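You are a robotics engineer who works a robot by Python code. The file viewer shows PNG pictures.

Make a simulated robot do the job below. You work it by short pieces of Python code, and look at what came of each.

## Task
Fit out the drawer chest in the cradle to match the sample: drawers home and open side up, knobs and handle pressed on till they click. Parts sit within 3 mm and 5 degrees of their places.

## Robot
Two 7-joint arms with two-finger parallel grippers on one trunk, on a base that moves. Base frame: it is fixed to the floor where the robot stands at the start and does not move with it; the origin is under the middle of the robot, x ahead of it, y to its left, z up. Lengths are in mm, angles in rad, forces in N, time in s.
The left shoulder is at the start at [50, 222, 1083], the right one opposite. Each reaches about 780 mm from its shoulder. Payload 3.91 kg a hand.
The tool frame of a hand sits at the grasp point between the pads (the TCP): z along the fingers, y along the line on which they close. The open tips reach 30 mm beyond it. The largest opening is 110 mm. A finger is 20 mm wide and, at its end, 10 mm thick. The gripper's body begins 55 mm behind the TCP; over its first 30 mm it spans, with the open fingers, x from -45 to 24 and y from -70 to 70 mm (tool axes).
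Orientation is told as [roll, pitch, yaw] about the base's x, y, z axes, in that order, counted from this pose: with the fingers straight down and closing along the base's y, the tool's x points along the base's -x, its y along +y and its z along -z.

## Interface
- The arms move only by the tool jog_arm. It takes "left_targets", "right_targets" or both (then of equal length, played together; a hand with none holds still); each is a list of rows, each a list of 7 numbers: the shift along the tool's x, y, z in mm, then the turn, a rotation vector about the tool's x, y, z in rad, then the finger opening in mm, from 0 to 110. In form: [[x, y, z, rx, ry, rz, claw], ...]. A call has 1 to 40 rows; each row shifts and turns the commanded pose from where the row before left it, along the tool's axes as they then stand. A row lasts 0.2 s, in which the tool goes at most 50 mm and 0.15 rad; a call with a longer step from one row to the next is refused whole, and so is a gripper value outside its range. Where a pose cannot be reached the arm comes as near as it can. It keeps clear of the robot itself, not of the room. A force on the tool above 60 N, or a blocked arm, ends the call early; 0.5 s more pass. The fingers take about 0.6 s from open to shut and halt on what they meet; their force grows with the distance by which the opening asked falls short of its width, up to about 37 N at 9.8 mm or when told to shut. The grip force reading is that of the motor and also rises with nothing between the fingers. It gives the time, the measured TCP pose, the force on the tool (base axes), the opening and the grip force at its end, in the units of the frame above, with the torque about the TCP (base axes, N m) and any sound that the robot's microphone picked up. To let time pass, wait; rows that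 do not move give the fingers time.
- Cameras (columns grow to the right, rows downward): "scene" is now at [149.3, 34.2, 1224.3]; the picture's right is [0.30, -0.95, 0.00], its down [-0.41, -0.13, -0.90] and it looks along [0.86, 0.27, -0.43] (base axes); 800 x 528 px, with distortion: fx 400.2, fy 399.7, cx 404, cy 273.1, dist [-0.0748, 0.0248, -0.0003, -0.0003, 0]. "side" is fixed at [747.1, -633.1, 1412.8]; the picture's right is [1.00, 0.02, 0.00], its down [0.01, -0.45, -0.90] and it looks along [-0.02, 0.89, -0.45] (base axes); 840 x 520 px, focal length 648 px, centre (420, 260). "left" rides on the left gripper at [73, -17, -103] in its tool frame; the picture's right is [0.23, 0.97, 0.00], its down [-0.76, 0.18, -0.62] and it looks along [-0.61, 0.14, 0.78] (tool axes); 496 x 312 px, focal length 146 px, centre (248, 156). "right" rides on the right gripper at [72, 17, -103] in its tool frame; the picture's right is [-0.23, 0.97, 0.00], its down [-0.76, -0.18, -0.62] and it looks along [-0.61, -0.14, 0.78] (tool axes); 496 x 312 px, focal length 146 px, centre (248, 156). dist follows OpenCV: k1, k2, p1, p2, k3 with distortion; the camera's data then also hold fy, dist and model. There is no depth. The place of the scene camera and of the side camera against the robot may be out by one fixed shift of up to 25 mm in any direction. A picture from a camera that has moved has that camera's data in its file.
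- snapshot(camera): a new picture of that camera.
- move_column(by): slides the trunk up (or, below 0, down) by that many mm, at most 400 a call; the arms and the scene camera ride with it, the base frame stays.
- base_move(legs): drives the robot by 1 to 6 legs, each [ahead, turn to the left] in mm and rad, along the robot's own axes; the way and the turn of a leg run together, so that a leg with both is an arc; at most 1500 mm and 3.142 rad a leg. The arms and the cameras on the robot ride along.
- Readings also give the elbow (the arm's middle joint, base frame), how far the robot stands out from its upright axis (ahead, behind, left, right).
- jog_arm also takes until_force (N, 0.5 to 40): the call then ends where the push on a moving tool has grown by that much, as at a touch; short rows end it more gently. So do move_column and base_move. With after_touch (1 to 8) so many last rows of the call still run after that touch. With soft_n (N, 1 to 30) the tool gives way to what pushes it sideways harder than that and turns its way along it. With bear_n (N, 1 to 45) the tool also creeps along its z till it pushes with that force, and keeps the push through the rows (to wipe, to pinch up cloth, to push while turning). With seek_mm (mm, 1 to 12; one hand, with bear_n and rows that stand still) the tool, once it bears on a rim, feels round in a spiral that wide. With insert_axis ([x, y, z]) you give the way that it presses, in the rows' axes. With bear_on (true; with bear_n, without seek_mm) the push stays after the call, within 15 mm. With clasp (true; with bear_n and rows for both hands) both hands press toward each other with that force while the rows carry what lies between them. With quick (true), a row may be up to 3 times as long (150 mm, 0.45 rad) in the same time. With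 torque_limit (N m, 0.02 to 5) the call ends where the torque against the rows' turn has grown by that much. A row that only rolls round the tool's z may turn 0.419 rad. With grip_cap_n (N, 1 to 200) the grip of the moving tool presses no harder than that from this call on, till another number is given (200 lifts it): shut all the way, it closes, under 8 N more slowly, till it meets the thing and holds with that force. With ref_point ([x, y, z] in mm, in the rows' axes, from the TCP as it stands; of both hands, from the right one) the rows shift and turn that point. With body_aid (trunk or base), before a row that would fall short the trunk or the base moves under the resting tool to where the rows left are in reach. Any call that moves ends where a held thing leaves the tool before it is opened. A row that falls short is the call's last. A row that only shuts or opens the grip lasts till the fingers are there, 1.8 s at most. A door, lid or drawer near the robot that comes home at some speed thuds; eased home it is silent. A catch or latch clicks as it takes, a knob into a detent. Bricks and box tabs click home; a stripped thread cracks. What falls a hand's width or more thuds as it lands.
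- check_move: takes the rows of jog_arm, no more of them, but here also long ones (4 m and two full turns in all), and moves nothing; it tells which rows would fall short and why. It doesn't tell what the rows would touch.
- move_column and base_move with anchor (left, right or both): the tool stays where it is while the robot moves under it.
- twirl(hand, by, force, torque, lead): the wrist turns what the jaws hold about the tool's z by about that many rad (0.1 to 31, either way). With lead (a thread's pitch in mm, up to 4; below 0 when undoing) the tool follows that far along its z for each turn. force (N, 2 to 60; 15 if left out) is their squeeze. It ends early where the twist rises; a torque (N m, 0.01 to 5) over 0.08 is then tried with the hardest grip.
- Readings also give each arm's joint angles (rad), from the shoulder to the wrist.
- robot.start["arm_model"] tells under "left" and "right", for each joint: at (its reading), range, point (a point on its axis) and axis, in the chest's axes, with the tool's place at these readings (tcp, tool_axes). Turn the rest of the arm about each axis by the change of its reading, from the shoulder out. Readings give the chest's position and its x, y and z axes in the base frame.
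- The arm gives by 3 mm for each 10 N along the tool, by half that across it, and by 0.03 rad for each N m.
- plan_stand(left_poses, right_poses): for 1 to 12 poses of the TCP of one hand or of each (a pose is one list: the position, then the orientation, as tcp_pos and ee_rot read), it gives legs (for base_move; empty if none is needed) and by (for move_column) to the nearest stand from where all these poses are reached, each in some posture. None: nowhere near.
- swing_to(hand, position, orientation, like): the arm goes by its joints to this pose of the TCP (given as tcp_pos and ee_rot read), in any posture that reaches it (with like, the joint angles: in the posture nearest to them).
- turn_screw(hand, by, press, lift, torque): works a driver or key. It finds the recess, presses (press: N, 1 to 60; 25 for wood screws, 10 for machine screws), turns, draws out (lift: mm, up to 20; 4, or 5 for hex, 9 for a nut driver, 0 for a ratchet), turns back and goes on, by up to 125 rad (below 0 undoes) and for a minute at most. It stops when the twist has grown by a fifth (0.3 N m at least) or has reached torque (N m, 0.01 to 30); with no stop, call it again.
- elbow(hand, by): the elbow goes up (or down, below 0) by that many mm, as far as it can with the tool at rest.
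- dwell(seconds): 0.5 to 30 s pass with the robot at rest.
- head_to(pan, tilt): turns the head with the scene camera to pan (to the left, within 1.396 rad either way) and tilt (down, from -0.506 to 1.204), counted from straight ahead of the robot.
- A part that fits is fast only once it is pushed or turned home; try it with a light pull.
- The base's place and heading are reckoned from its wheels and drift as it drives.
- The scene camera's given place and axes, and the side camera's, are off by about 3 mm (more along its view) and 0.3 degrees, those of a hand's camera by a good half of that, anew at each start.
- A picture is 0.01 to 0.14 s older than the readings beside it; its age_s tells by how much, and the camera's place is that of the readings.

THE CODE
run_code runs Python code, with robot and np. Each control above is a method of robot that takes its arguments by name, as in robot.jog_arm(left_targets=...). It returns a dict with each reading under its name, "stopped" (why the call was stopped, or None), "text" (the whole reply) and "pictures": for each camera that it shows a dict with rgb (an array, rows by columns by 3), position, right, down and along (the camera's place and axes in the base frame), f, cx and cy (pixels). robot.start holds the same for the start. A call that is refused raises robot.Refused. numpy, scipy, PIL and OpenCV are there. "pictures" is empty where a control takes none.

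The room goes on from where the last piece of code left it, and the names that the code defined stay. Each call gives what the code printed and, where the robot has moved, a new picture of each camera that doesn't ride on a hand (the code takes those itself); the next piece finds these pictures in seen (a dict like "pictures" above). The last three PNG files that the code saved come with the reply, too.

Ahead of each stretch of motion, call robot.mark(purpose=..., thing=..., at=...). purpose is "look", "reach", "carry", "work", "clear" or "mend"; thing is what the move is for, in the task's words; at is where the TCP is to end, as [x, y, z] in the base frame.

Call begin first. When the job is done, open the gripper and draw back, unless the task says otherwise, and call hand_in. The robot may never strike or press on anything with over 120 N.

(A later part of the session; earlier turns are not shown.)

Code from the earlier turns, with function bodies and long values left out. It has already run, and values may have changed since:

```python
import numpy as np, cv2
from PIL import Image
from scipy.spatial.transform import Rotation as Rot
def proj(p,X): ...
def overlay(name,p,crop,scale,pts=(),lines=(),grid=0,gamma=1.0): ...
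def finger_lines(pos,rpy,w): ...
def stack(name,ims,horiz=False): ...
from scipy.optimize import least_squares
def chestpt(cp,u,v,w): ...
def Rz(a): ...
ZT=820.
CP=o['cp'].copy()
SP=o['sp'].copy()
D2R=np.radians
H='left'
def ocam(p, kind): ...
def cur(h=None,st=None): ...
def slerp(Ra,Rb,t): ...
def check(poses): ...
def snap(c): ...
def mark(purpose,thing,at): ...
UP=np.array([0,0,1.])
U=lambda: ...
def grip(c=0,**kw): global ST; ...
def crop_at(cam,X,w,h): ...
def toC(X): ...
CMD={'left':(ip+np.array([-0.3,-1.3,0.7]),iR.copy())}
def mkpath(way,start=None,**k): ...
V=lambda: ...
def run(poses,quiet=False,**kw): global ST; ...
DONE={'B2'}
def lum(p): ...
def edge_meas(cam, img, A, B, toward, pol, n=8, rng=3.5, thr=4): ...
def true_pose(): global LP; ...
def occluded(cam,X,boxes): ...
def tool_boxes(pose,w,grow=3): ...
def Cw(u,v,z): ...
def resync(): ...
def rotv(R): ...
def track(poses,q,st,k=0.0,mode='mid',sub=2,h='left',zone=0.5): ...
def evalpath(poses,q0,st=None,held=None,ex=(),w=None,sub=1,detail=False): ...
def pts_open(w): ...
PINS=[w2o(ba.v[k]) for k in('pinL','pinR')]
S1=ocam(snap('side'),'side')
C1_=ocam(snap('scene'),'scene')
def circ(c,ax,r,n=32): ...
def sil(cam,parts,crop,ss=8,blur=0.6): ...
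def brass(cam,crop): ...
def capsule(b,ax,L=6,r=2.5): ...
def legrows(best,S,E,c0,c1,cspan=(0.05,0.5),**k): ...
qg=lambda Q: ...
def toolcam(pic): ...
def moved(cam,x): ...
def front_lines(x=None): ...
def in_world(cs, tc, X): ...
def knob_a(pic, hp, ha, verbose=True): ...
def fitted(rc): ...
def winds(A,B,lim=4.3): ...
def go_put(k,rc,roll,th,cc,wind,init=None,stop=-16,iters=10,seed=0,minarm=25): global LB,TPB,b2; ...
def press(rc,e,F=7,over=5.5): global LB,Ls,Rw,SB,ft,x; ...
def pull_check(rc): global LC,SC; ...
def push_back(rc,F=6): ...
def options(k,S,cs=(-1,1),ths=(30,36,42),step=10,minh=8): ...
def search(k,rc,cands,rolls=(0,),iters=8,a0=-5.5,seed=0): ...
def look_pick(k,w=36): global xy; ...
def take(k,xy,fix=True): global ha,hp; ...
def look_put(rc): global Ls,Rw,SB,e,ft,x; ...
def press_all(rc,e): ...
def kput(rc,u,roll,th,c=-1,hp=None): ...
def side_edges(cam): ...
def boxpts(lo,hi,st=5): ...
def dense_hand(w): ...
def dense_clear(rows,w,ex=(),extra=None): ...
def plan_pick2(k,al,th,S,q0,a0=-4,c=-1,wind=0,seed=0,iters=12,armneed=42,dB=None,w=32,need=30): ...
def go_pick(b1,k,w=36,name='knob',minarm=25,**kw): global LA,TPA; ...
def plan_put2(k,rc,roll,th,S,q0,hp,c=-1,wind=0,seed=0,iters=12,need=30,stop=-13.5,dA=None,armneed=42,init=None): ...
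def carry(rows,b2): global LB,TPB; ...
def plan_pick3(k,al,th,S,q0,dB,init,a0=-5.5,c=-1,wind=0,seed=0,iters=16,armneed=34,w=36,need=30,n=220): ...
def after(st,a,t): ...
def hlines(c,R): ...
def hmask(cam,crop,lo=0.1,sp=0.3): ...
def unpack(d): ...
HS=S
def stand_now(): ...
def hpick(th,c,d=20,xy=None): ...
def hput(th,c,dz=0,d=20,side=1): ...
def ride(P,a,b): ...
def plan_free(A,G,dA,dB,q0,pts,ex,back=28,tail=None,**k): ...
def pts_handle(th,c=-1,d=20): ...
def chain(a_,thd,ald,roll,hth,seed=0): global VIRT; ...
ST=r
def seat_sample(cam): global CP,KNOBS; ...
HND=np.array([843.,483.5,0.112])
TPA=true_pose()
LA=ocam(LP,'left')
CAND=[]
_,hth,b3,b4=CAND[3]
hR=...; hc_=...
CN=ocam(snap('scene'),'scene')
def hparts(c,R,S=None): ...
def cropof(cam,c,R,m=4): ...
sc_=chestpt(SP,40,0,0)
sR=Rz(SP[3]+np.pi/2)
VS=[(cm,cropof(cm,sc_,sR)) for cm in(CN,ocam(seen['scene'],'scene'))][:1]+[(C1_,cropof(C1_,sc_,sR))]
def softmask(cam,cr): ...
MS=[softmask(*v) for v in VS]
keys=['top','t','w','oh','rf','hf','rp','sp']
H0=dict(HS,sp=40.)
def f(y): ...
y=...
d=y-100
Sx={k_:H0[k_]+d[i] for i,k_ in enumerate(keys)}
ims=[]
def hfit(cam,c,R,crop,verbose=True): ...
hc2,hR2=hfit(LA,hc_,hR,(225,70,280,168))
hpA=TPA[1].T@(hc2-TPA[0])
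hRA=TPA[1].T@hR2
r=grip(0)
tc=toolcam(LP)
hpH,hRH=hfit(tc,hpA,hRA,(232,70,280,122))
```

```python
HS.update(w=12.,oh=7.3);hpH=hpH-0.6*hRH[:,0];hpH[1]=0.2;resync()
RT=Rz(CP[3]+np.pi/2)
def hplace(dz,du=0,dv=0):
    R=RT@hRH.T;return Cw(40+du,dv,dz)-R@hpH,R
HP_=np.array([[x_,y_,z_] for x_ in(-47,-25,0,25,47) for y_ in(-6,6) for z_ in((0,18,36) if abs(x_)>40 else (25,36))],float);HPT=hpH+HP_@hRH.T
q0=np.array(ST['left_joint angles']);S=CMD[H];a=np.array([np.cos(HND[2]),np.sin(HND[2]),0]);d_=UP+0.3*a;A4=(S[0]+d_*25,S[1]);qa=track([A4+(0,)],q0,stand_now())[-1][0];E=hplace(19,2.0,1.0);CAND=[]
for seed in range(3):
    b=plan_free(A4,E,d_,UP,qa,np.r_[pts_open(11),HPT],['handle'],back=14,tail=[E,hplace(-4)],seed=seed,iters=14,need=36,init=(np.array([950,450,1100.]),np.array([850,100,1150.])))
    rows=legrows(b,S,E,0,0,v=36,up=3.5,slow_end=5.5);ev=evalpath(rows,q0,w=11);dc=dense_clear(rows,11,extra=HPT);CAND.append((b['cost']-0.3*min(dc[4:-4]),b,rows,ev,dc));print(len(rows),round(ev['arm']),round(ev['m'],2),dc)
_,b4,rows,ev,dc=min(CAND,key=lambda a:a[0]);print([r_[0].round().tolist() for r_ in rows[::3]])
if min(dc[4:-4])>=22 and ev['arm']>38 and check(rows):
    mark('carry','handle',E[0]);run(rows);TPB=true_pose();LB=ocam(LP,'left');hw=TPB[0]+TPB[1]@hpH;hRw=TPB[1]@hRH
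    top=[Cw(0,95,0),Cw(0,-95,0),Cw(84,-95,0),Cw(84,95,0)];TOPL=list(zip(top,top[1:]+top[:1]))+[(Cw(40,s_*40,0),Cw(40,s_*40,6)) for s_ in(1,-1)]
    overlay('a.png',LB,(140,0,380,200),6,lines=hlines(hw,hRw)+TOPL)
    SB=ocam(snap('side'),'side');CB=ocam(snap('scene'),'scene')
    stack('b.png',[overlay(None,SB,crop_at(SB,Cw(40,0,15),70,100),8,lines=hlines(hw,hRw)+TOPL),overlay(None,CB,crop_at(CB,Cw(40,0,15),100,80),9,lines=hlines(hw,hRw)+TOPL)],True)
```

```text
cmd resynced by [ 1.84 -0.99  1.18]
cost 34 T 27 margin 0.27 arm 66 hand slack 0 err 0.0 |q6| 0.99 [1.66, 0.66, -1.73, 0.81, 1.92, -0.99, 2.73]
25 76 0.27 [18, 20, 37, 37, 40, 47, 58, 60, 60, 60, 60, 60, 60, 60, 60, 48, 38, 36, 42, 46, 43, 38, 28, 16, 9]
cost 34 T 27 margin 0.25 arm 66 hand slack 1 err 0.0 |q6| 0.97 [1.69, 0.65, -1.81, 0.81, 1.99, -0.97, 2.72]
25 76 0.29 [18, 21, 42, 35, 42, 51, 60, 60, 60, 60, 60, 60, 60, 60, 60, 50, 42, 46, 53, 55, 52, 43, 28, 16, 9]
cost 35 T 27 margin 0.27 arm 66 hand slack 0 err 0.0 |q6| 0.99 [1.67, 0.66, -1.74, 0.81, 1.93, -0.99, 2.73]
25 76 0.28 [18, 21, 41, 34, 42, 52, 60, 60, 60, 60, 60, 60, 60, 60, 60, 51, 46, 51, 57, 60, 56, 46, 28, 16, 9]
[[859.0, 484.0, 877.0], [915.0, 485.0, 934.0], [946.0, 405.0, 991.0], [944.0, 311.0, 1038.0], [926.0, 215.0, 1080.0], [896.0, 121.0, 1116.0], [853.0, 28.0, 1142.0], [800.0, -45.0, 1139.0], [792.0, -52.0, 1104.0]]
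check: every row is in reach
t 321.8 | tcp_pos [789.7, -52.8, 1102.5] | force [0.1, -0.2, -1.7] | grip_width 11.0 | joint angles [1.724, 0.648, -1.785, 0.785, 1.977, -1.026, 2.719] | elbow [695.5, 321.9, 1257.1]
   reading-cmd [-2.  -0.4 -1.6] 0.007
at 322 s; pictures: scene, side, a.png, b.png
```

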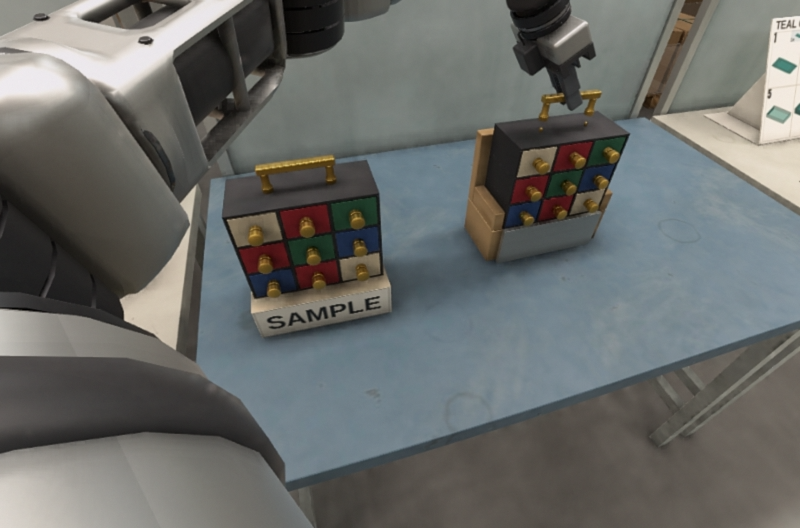

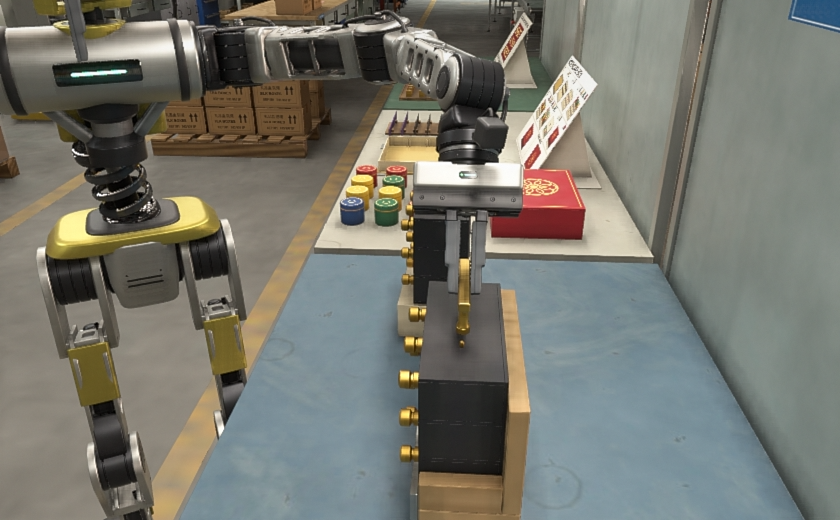

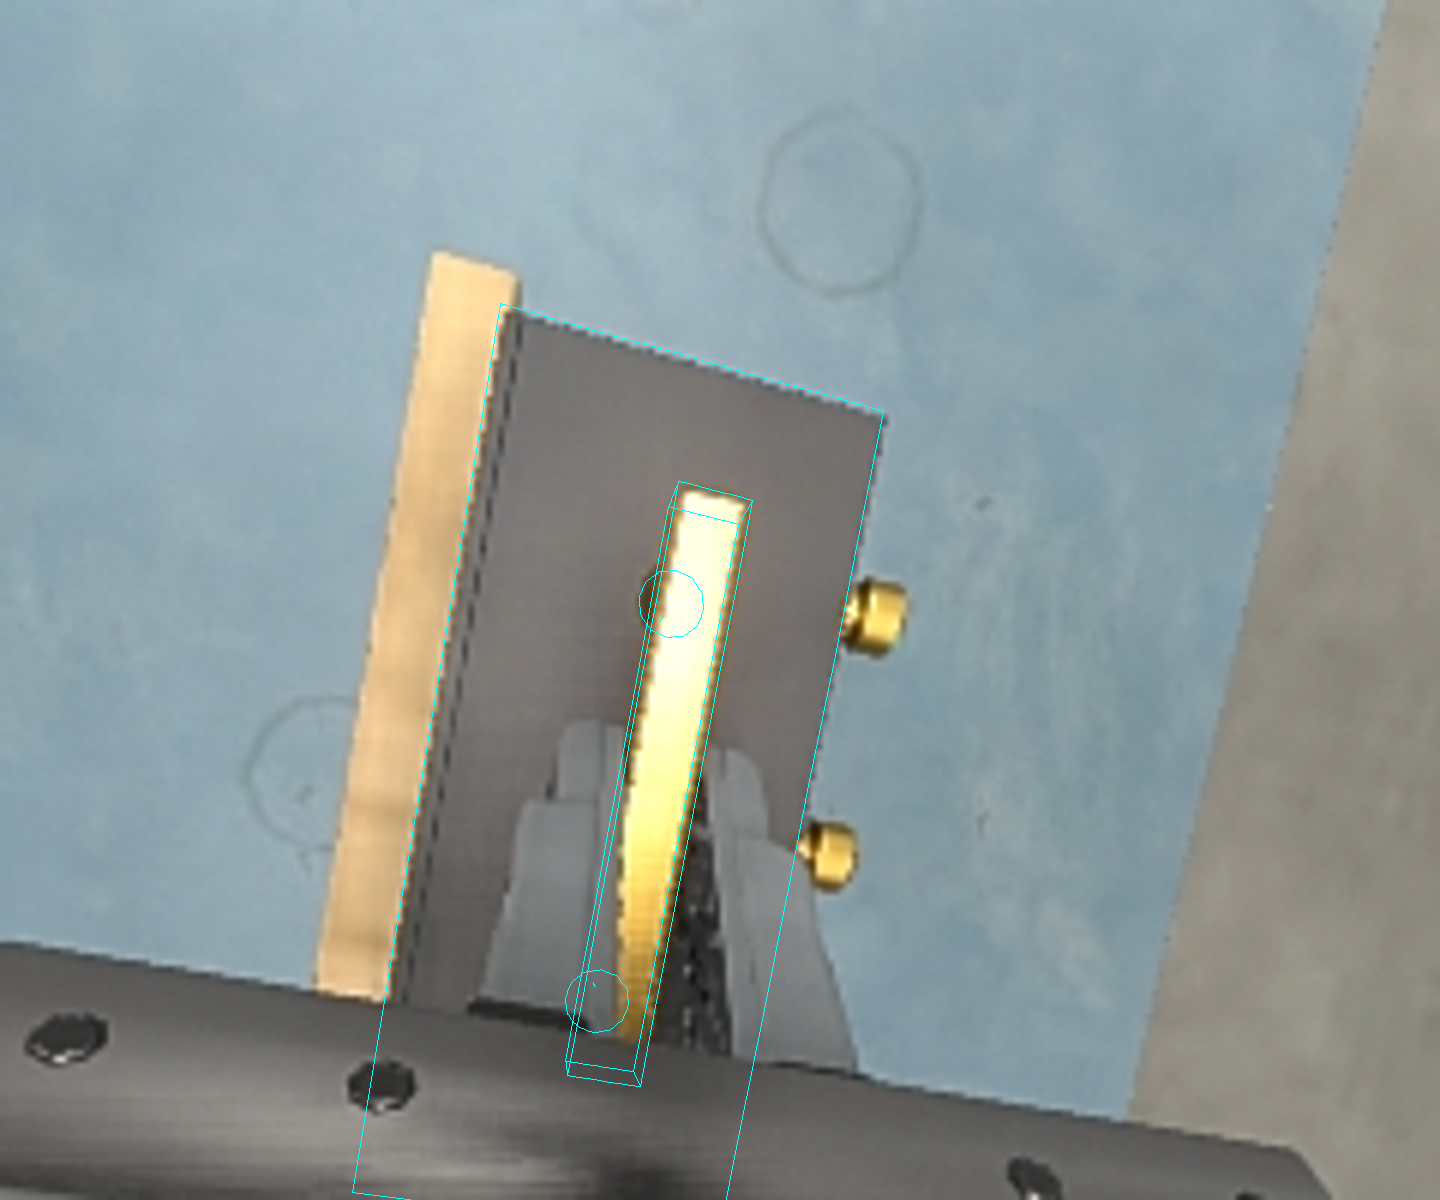

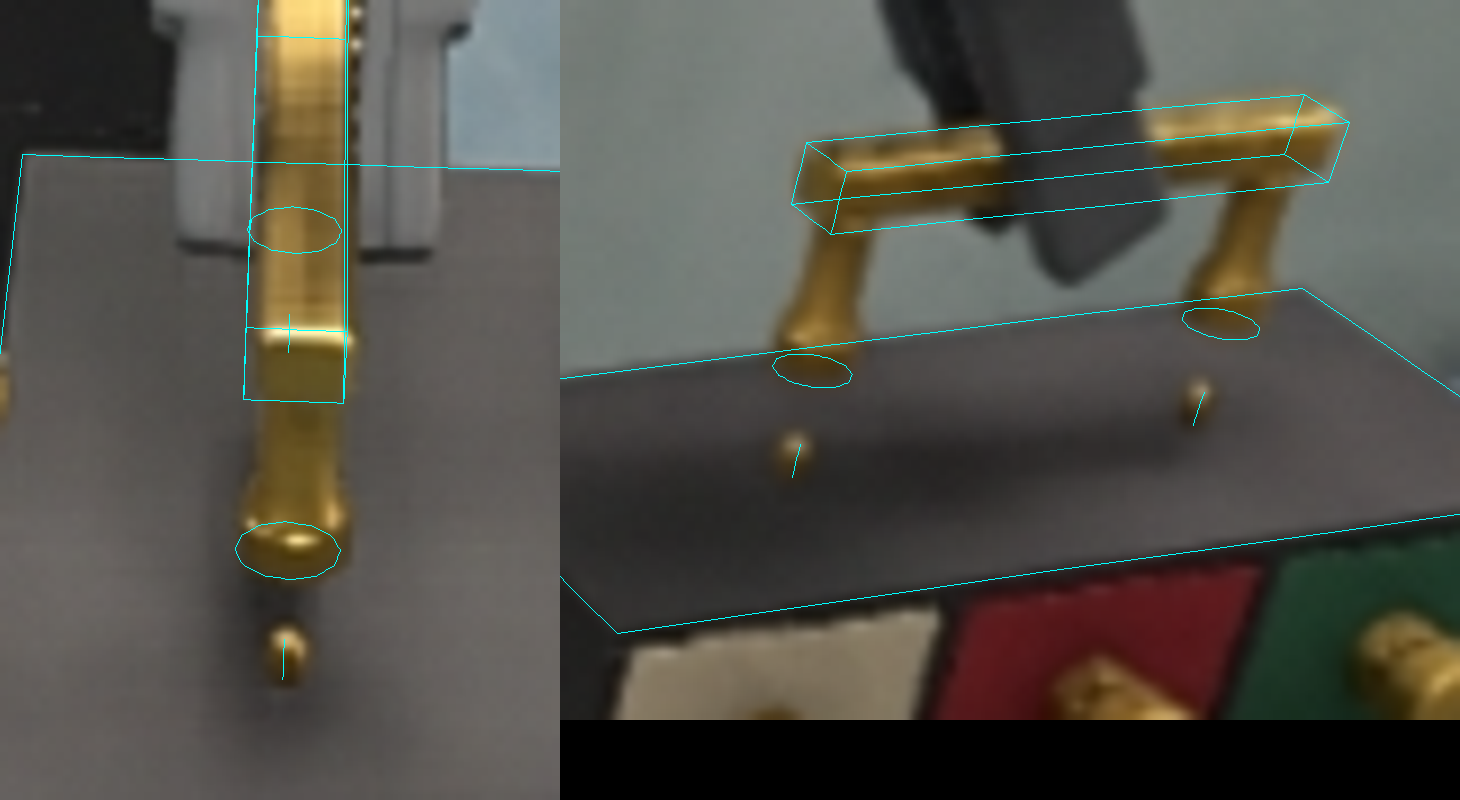

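```python
print('kinematic',toC(hw),rotv(hRw@RT.T)*1000,'by reading',toC(cur()[0]+cur()[1]@hpH),rotv(cur()[1]@hRH@RT.T)*1000)
# hand camera against the top's edges
img=lum(LB);occ=tool_boxes(TPB,11,grow=3);xx=np.zeros(6)
EG=[(Cw(0,-90,0),Cw(0,-70,0),U(),-1,5),(Cw(0,-48,0),Cw(0,-14,0),U(),-1,8),(Cw(5,-95,0),Cw(78,-95,0),V(),-1,14),(Cw(84,-90,0),Cw(84,40,0),-U(),-1,20)]
for rg in(4,2):
    cm=moved(LB,xx);M=[]
    for j,(A_,B_,tw,pol,n) in enumerate(EG):
        for t,uv,nn,g in edge_meas(cm,img,A_,B_,tw,pol,n=n,rng=rg,thr=4):
            X=A_+(B_-A_)*t
            if not occluded(cm,X,occ): M.append((X,uv,nn,j))
    XX,UV,NN,J=[np.array([m[i] for m in M]) for i in range(4)];res=lambda y:((proj(moved(LB,y),XX)-UV)*NN).sum(1)
    xx=least_squares(lambda y:np.r_[res(y)/0.5,y/np.array([3,3,1.2,3,3,6])],xx).x
print('seat',xx,[round(float(res(xx)[J==j].mean()),2) for j in range(4)]);Ls=moved(LB,xx);hw2,Rw=in_world(Ls,toolcam(LP),hpH);hR3=Rw@hRH;print('hand camera',toC(hw2),rotv(hR3@RT.T)*1000)
for nm,A_,B_,tw in(('end',[-47.3,-4,36],[-47.3,4,36],[-1,0,0]),('side+',[-42,6,35],[-15,6,35],[0,1,0]),('side-',[-30,-6,27],[-15,-6,27],[0,-1,0])):
    A_,B_=[hw2+hR3@np.array(v,float) for v in(A_,B_)];im2=LB['rgb'].astype(float);im2=im2[...,0]+im2[...,1]-1.6*im2[...,2]+0.6*im2.mean(2)
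    M=edge_meas(Ls,im2,A_,B_,hR3@np.array(tw,float),-1,n=5,rng=3,thr=4);print(nm,[round(float((uv-proj(Ls,A_+(B_-A_)*t)[0])@nn),2) for t,uv,nn,g in M])
# fixed cameras: handle against the pins
def pinshift(cam,pins):
    out=[]
    for b in pins:
        q=proj(cam,b+3*UP)[0];cr=np.r_[np.round(q)-6,np.round(q)+7].astype(int);bb=brass(cam,cr);m=np.clip((bb-np.median(bb)-0.03)/0.5,0,1)
        y=least_squares(lambda y:(sil(dict(cam,cx=cam['cx']+y[0]-100,cy=cam['cy']+y[1]-100),capsule(b,UP,6.5),cr)-m).ravel(),np.full(2,100.),diff_step=0.003).x-100;out.append(y)
    print('pin shifts',np.round(out,2).tolist());y=np.mean(out,0);return dict(cam,cx=cam['cx']+y[0],cy=cam['cy']+y[1])
Sp=pinshift(SB,[Cw(40,-40,0)]);Cp=pinshift(CB,[Cw(40,-40,0),Cw(40,40,0)]);pinshift(S1,[Cw(40,-40,0),Cw(40,40,0)])
def legcrop(cam,s_):
    f=hw+s_*40*hRw[:,0];q=proj(cam,np.r_[circ(f,UP,7),circ(f+15*UP,UP,7)]);return np.r_[np.floor(q.min(0))-[3,0],np.ceil(q.max(0))+[4,2]].astype(int)
VF=[(Sp,legcrop(Sp,-1)),(Cp,legcrop(Cp,-1)),(Cp,legcrop(Cp,1))];MF=[]
for cm,cr in VF:
    bb=brass(cm,cr);MF.append(np.clip((bb-max(np.percentile(bb,25),0)-0.03)/0.6,0,1))
Rc=Rz(CP[3]);un=lambda d:(hw+Rc@d[:3],Rz(d[3]/50)@hRw)
f=lambda y:np.concatenate([(sil(cm,hparts(*un(y-100)),cr)-m).ravel() for (cm,cr),m in zip(VF,MF)]+[[(y[3]-100)*2,(y[2]-100)*0.5]])
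y=np.full(4,100.)
for stp in(0.008,0.003): y=least_squares(f,y,diff_step=stp).x
hw4,hR4=un(y-100);print('fixed cameras',toC(hw4),rotv(hR4@RT.T)*1000)
ims=[]
for (cm,cr),m in zip(VF,MF):
    s_=sil(cm,hparts(hw4,hR4),cr);ims.append(Image.fromarray((np.stack([m,s_,s_],-1)*255).astype(np.uint8)).resize((m.shape[1]*16,m.shape[0]*16),Image.BICUBIC))
stack('a.png',ims,True)
```

```text
kinematic [40.17  1.06 18.59] [ 6.41  4.25 -2.21] by reading [39.86  0.75 17.33] [5.26 4.03 0.24]
seat [ 0.49 -1.12 -0.54  0.02 -0.2   2.23] [0.07, -0.0, -0.0, 0.02]
hand camera [40.72 -0.09 18.05] [6.42 4.05 0.01]
end [-1.0, -1.0, -0.8, -0.8, -0.8]
side+ [-1.0, -0.9, -0.9, -0.8, -0.8]
side- [-0.7, -1.3, -1.3, -1.4, -1.5]
pin shifts [[0.53, -0.96]]
pin shifts [[0.01, -0.59], [-0.12, -0.48]]
pin shifts [[0.59, -0.8], [0.54, -0.63]]
fixed cameras [40.82  0.59 18.59] [ 6.41  4.24 -5.11]
at 322 s; pictures: a.png
```

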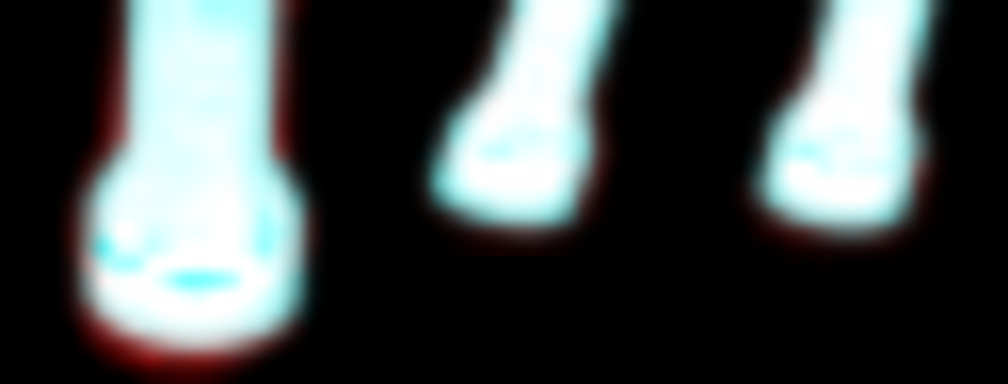

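```python
p,R=CMD[H];foot=p+R@hpH;Q=Rot.from_rotvec(-np.array([5.8,4.1,-1.5])*1e-3).as_matrix();R2=Q@R;lat=-0.75*U()-0.2*V();D=18.3
ds=[3.5,8,11.5]+list(np.arange(14,D+9.1,2.2));rows=[]
for i,d in enumerate(ds):
    t=min(1,(i+1)/2);Ri=slerp(R,R2,t);rows.append((foot+lat*t-UP*d-Ri@hpH,Ri,0))
mark('work','handle',foot+lat-UP*D-R2@hpH);r=run(rows,until_force=18);print('went',Rz(CP[3]).T@(CMD[H][0]+CMD[H][1]@hpH-foot),r.get('heard'),r['left_ft_torque'])
SB=ocam(snap('side'),'side');CB=ocam(snap('scene'),'scene');h0=Cw(40,0,0)
stack('b.png',[overlay(None,SB,crop_at(SB,Cw(40,0,15),70,100),8,lines=hlines(h0,RT)),overlay(None,CB,crop_at(CB,Cw(40,0,15),100,80),9,lines=hlines(h0,RT))],True)
```

```text
t 324.0 | tcp_pos [788.9, -53.5, 1083.7] | force [1.4, -3.7, 11.6] | grip_width 11.0 | joint angles [1.717, 0.656, -1.848, 0.813, 2.018, -0.958, 2.714] | elbow [696.4, 326.5, 1250.5]
   >>  {'heard': 'snap'}
   reading-cmd [-1.8 -1.2  6.9] 0.002
went [ -0.75  -0.2  -27.2 ] snap [0.38, -0.01, -0.03]
at 324 s; pictures: scene, side, b.png
```

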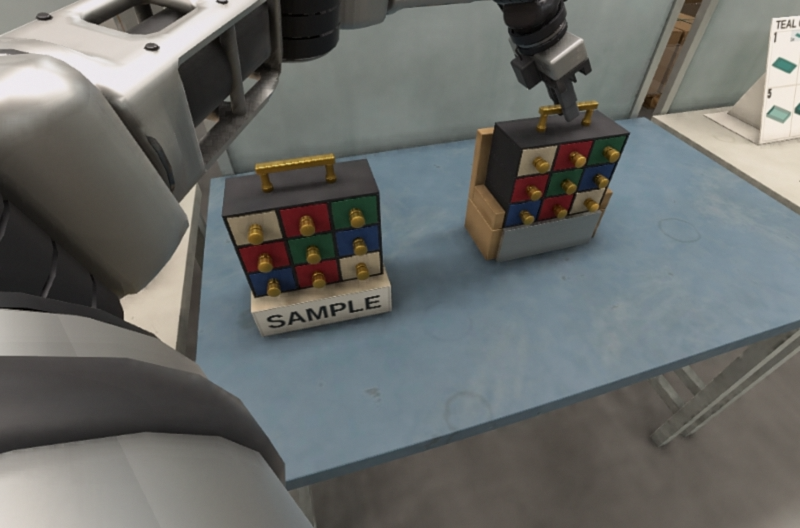

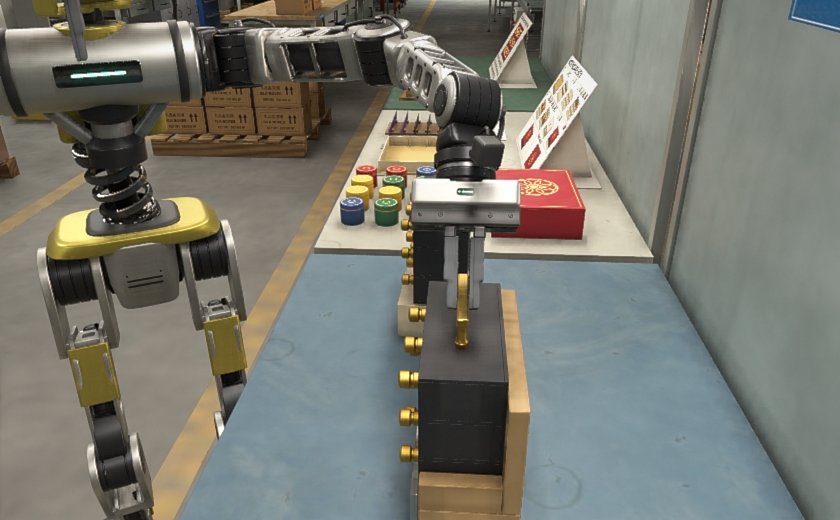

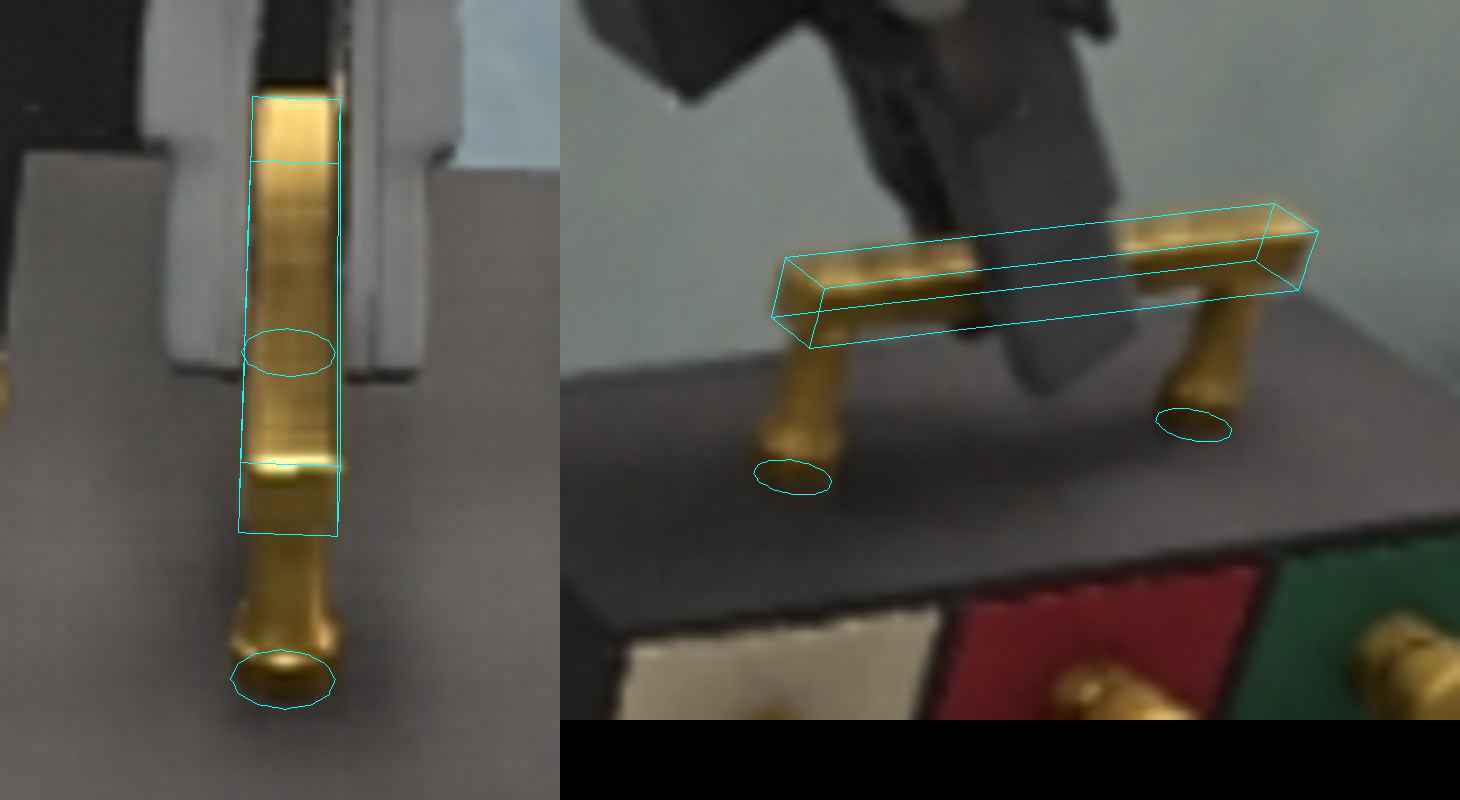

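```python
p,R=CMD[H];S_p,C_p=SB,CB;mark('work','handle',p+10.5*UP)
r=run([(p+UP*d,R,0) for d in(3.5,7,9,10.5)]);print(r['left_force'],r['left_ft_torque'],r.get('heard'))
SB=ocam(snap('side'),'side');CB=ocam(snap('scene'),'scene');cs=crop_at(S_p,Cw(40,0,15),60,90);cc_=crop_at(C_p,Cw(40,0,15),90,60)
stack('b.png',[stack('t.png',[overlay(None,a_,cs,6,lines=hlines(h0,RT)[-24:]),overlay(None,b_,cc_,9,lines=hlines(h0,RT)[-24:]+TOPL[:4])],True) for a_,b_ in((S_p,C_p),(SB,CB))])
print(side_edges(SB))
```

```text
t 325.0 | tcp_pos [789.0, -53.6, 1083.7] | force [-0.7, -2.0, -2.2] | grip_width 11.0 | joint angles [1.719, 0.66, -1.845, 0.822, 2.012, -0.96, 2.721] | elbow [697.2, 325.7, 1253.2]
   reading-cmd [-1.7 -1.3 -3.6] 0.002
[-0.7, -2.0, -2.2] [-0.03, -0.03, 0.06] None
[('top right', 0.0), ('top left', 0.2), ('top back L', 0.45), ('top back R', 0.5), ('front R', -0.45), ('back low', 2.7)]
at 325 s; pictures: scene, side, t.png, b.png
```

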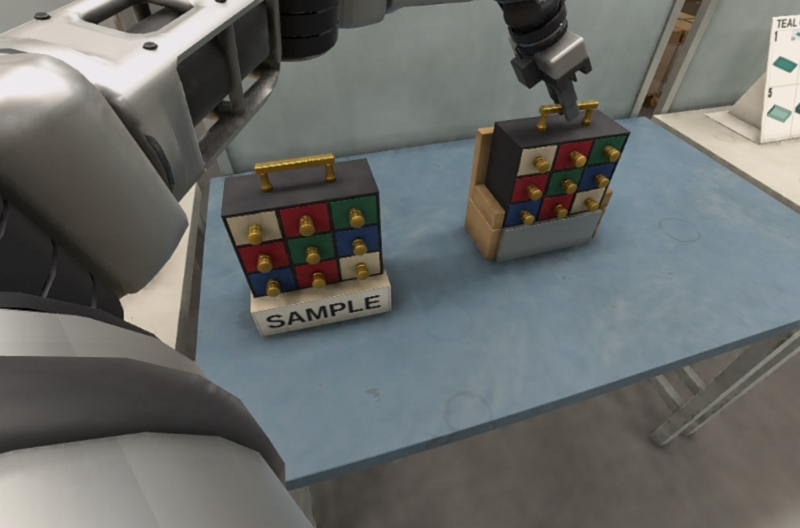

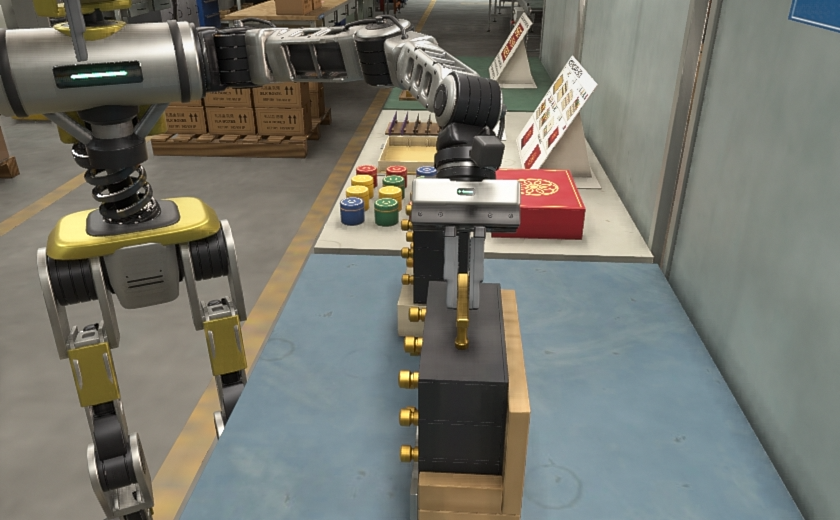

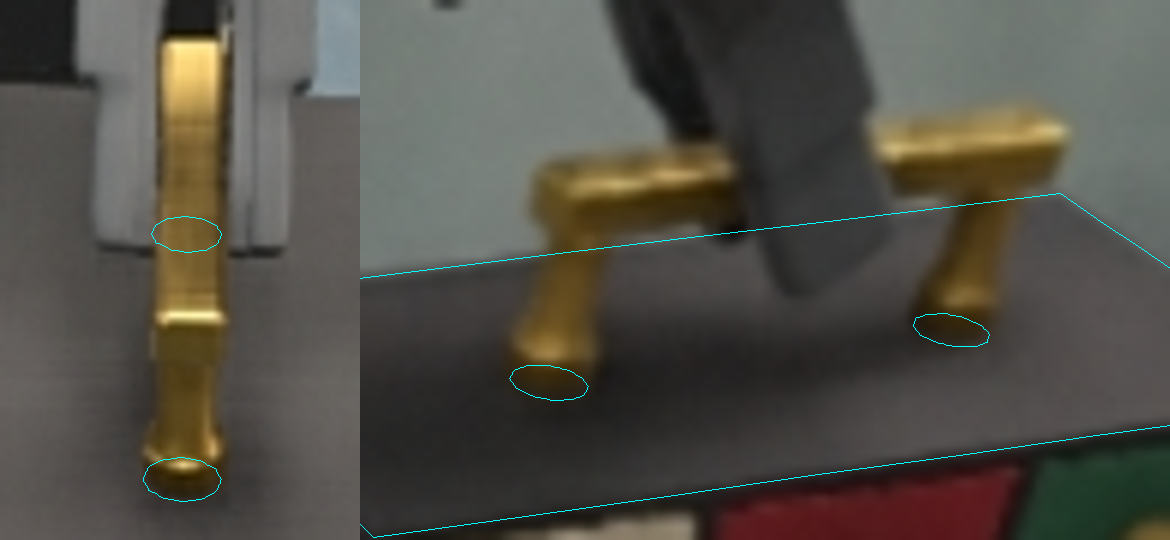

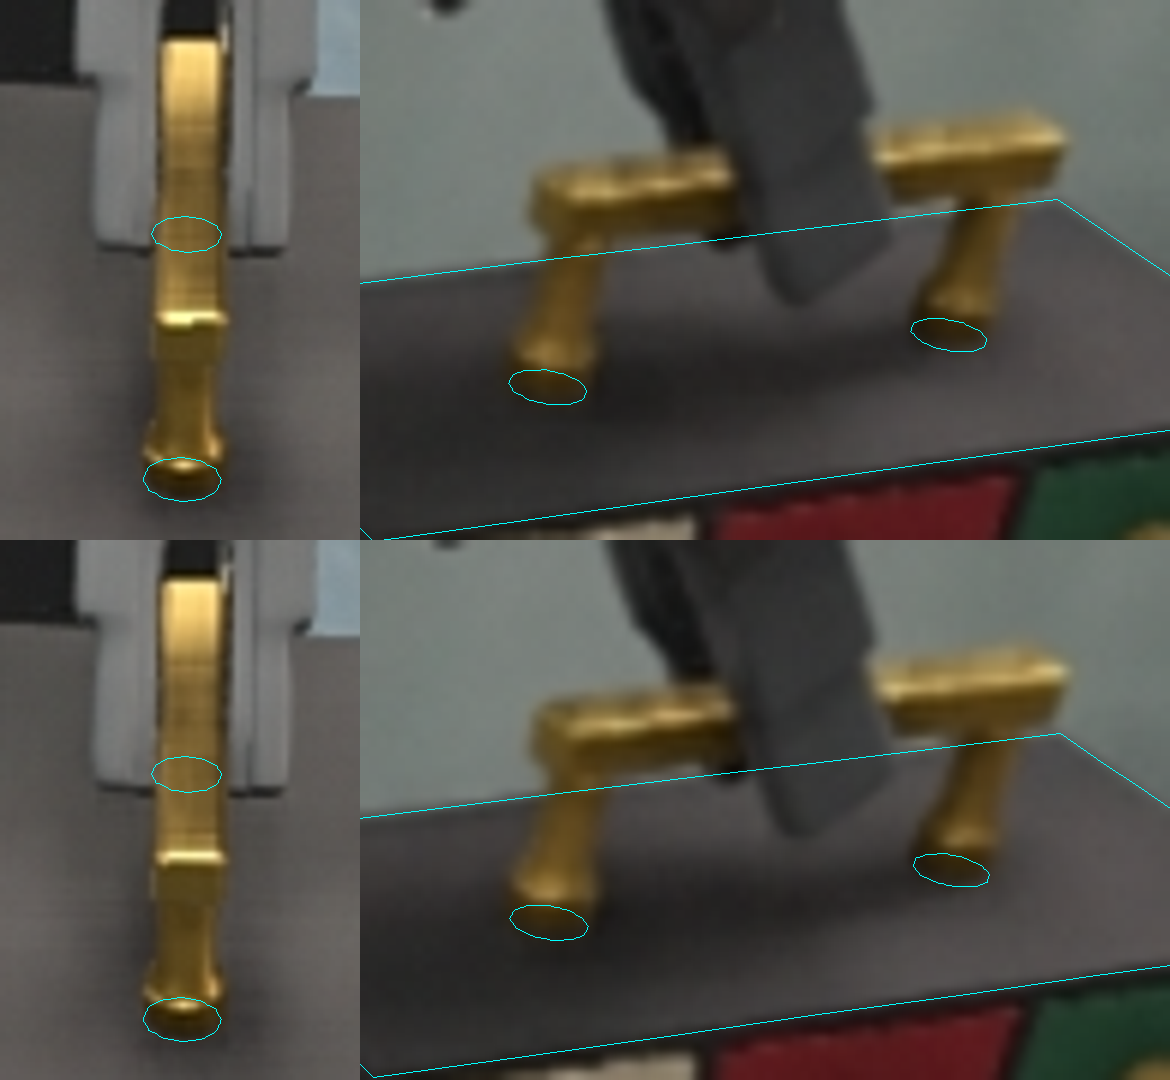

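```python
p,R=CMD[H];mark('work','handle',p+2.6*UP)
r=run([(p+UP*d,R,0) for d in(1.4,2.6)]);print(r['left_force'],r['left_ft_torque'],r.get('heard'))
SB=ocam(snap('side'),'side');CB=ocam(snap('scene'),'scene')
stack('b.png',[stack('t.png',[overlay(None,a_,cs,6),overlay(None,b_,cc_,9)],True) for a_,b_ in((S_p,C_p),(SB,CB))]);print(side_edges(SB))
```

```text
t 325.6 | tcp_pos [789.0, -53.6, 1083.7] | force [-2.5, -1.2, -8.7] | grip_width 11.0 | joint angles [1.721, 0.661, -1.845, 0.824, 2.011, -0.962, 2.723] | elbow [695.5, 324.4, 1249.9]
   reading-cmd [-1.7 -1.3 -6.2] 0.003
[-2.5, -1.2, -8.7] [-0.13, -0.08, 0.05] None
[('top right', -0.05), ('top left', 0.6), ('top back L', 0.5), ('top back R', 0.5), ('front R', -0.4), ('back low', 2.65)]
at 326 s; pictures: scene, side, t.png, b.png
```

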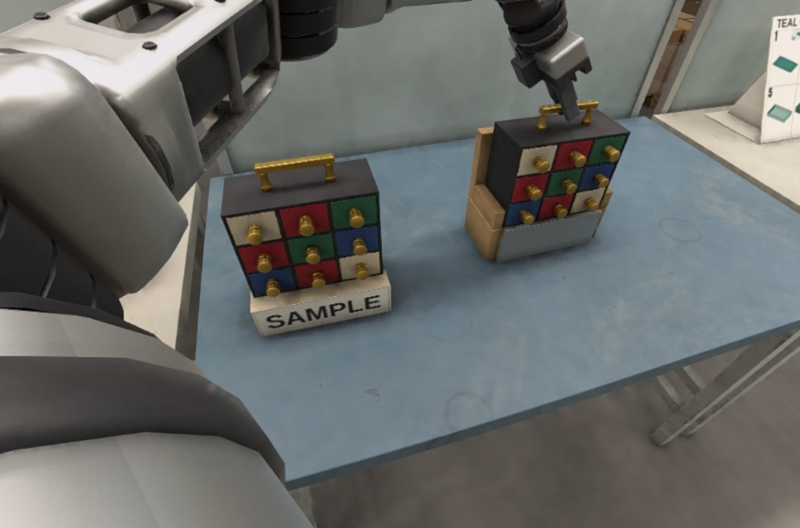

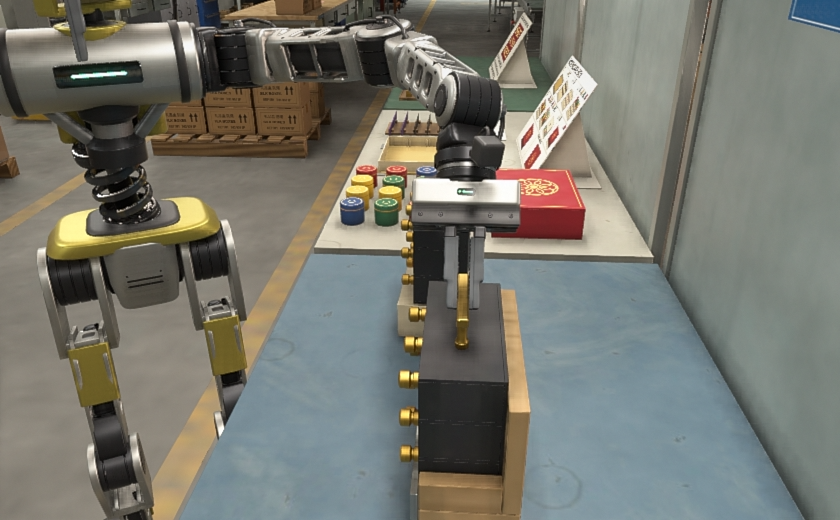

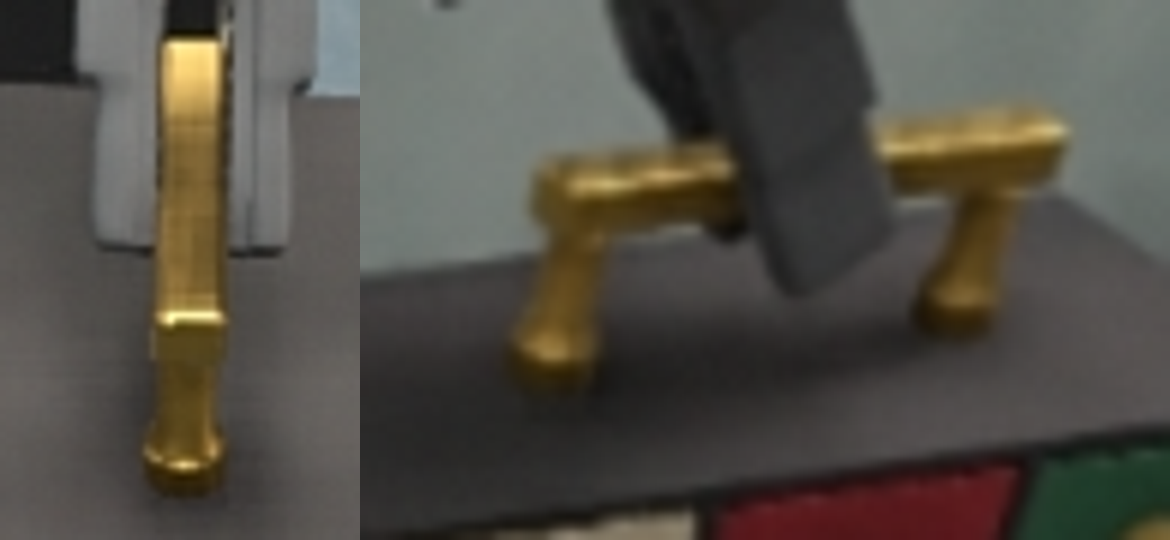

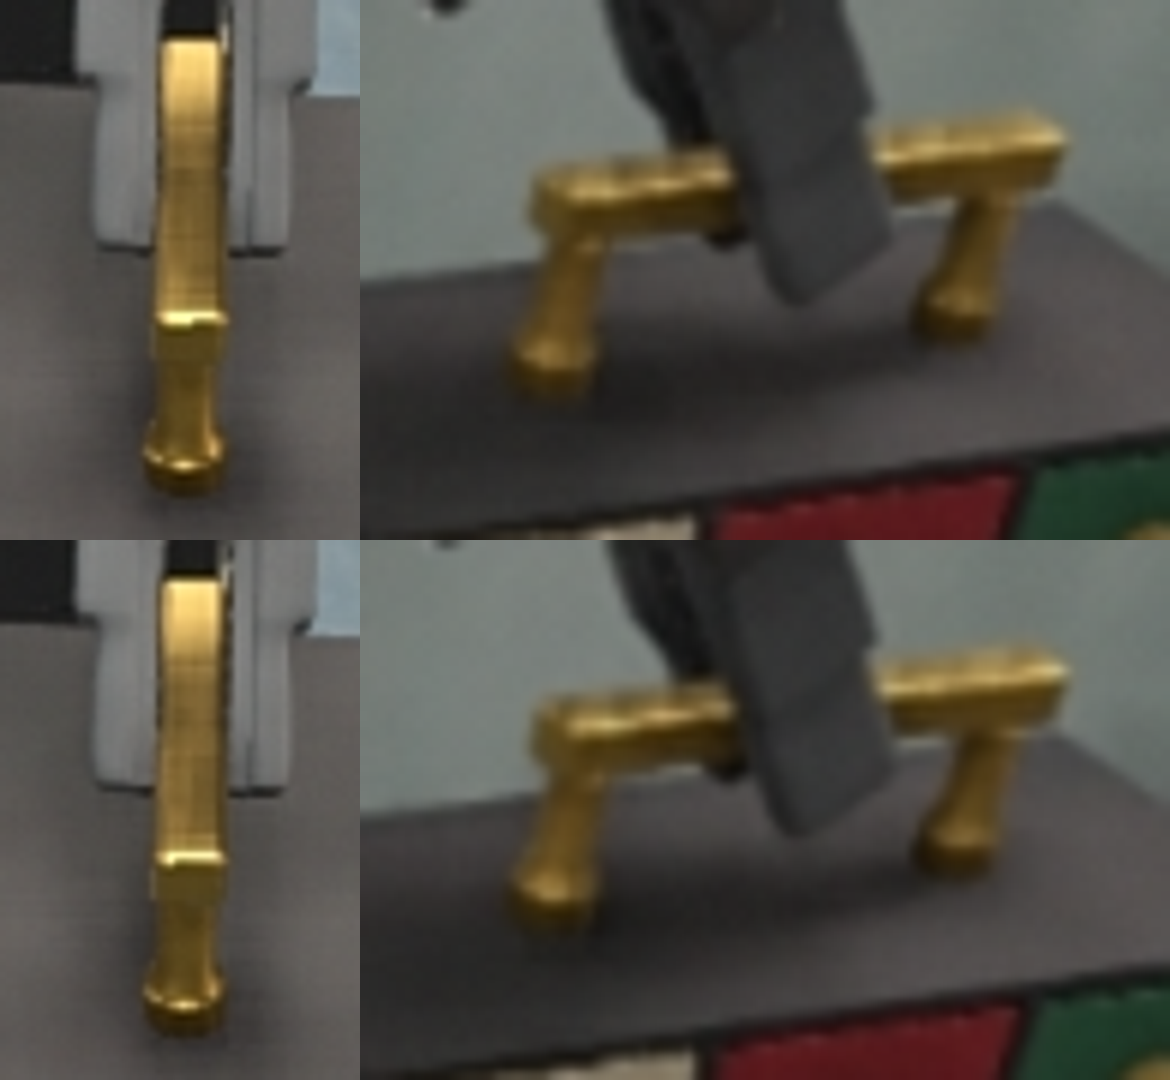

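```python
p,R=CMD[H];p1=p-4.5*UP;end=p1+105*UP+75*V()-25*U()
rows=mkpath([(p1+45*UP+22*V(),R,50,25),(end,R,60)],start=(p1,R,50),v=34,slow_end=3)
ev=evalpath([(p1,R,50)]+rows,np.array(ST['left_joint angles']),detail=True)
if check([(p1,R,50)]+rows):
    mark('clear','handle',end);run([(p1,R,0),(p1,R,50),(p1,R,50)]+rows)
    SB=ocam(snap('side'),'side');CB=ocam(snap('scene'),'scene')
    stack('a.png',[overlay(None,CB,(205,140,405,340),3.6),overlay(None,CB,(455,85,645,275),3.8)],True)
    overlay('b.png',SB,(380,255,545,490),4.5)
```

```text
rows 7 err 0.0 margin 0.06 (j7) arm 117 hand 18 dq 0.12 q [2.03, 0.92, -1.88, 1.25, 1.92, -1.12, 2.94]
   arm  [117, 119, 122, 126, 131, 134, 135]
   hand [18, 29, 47, 70, 93, 111, 121]
check: every row is in reach
t 328.1 | tcp_pos [769.1, 24.1, 1188.5] | force [0.5, 0.1, 0.7] | grip_width 59.2 | joint angles [2.009, 0.927, -1.862, 1.255, 1.904, -1.122, 2.946] | elbow [720.7, 411.8, 1302.8]
   reading-cmd [-1.1  0.  -1.9] 0.002
at 328 s; pictures: scene, side, a.png, b.png
```

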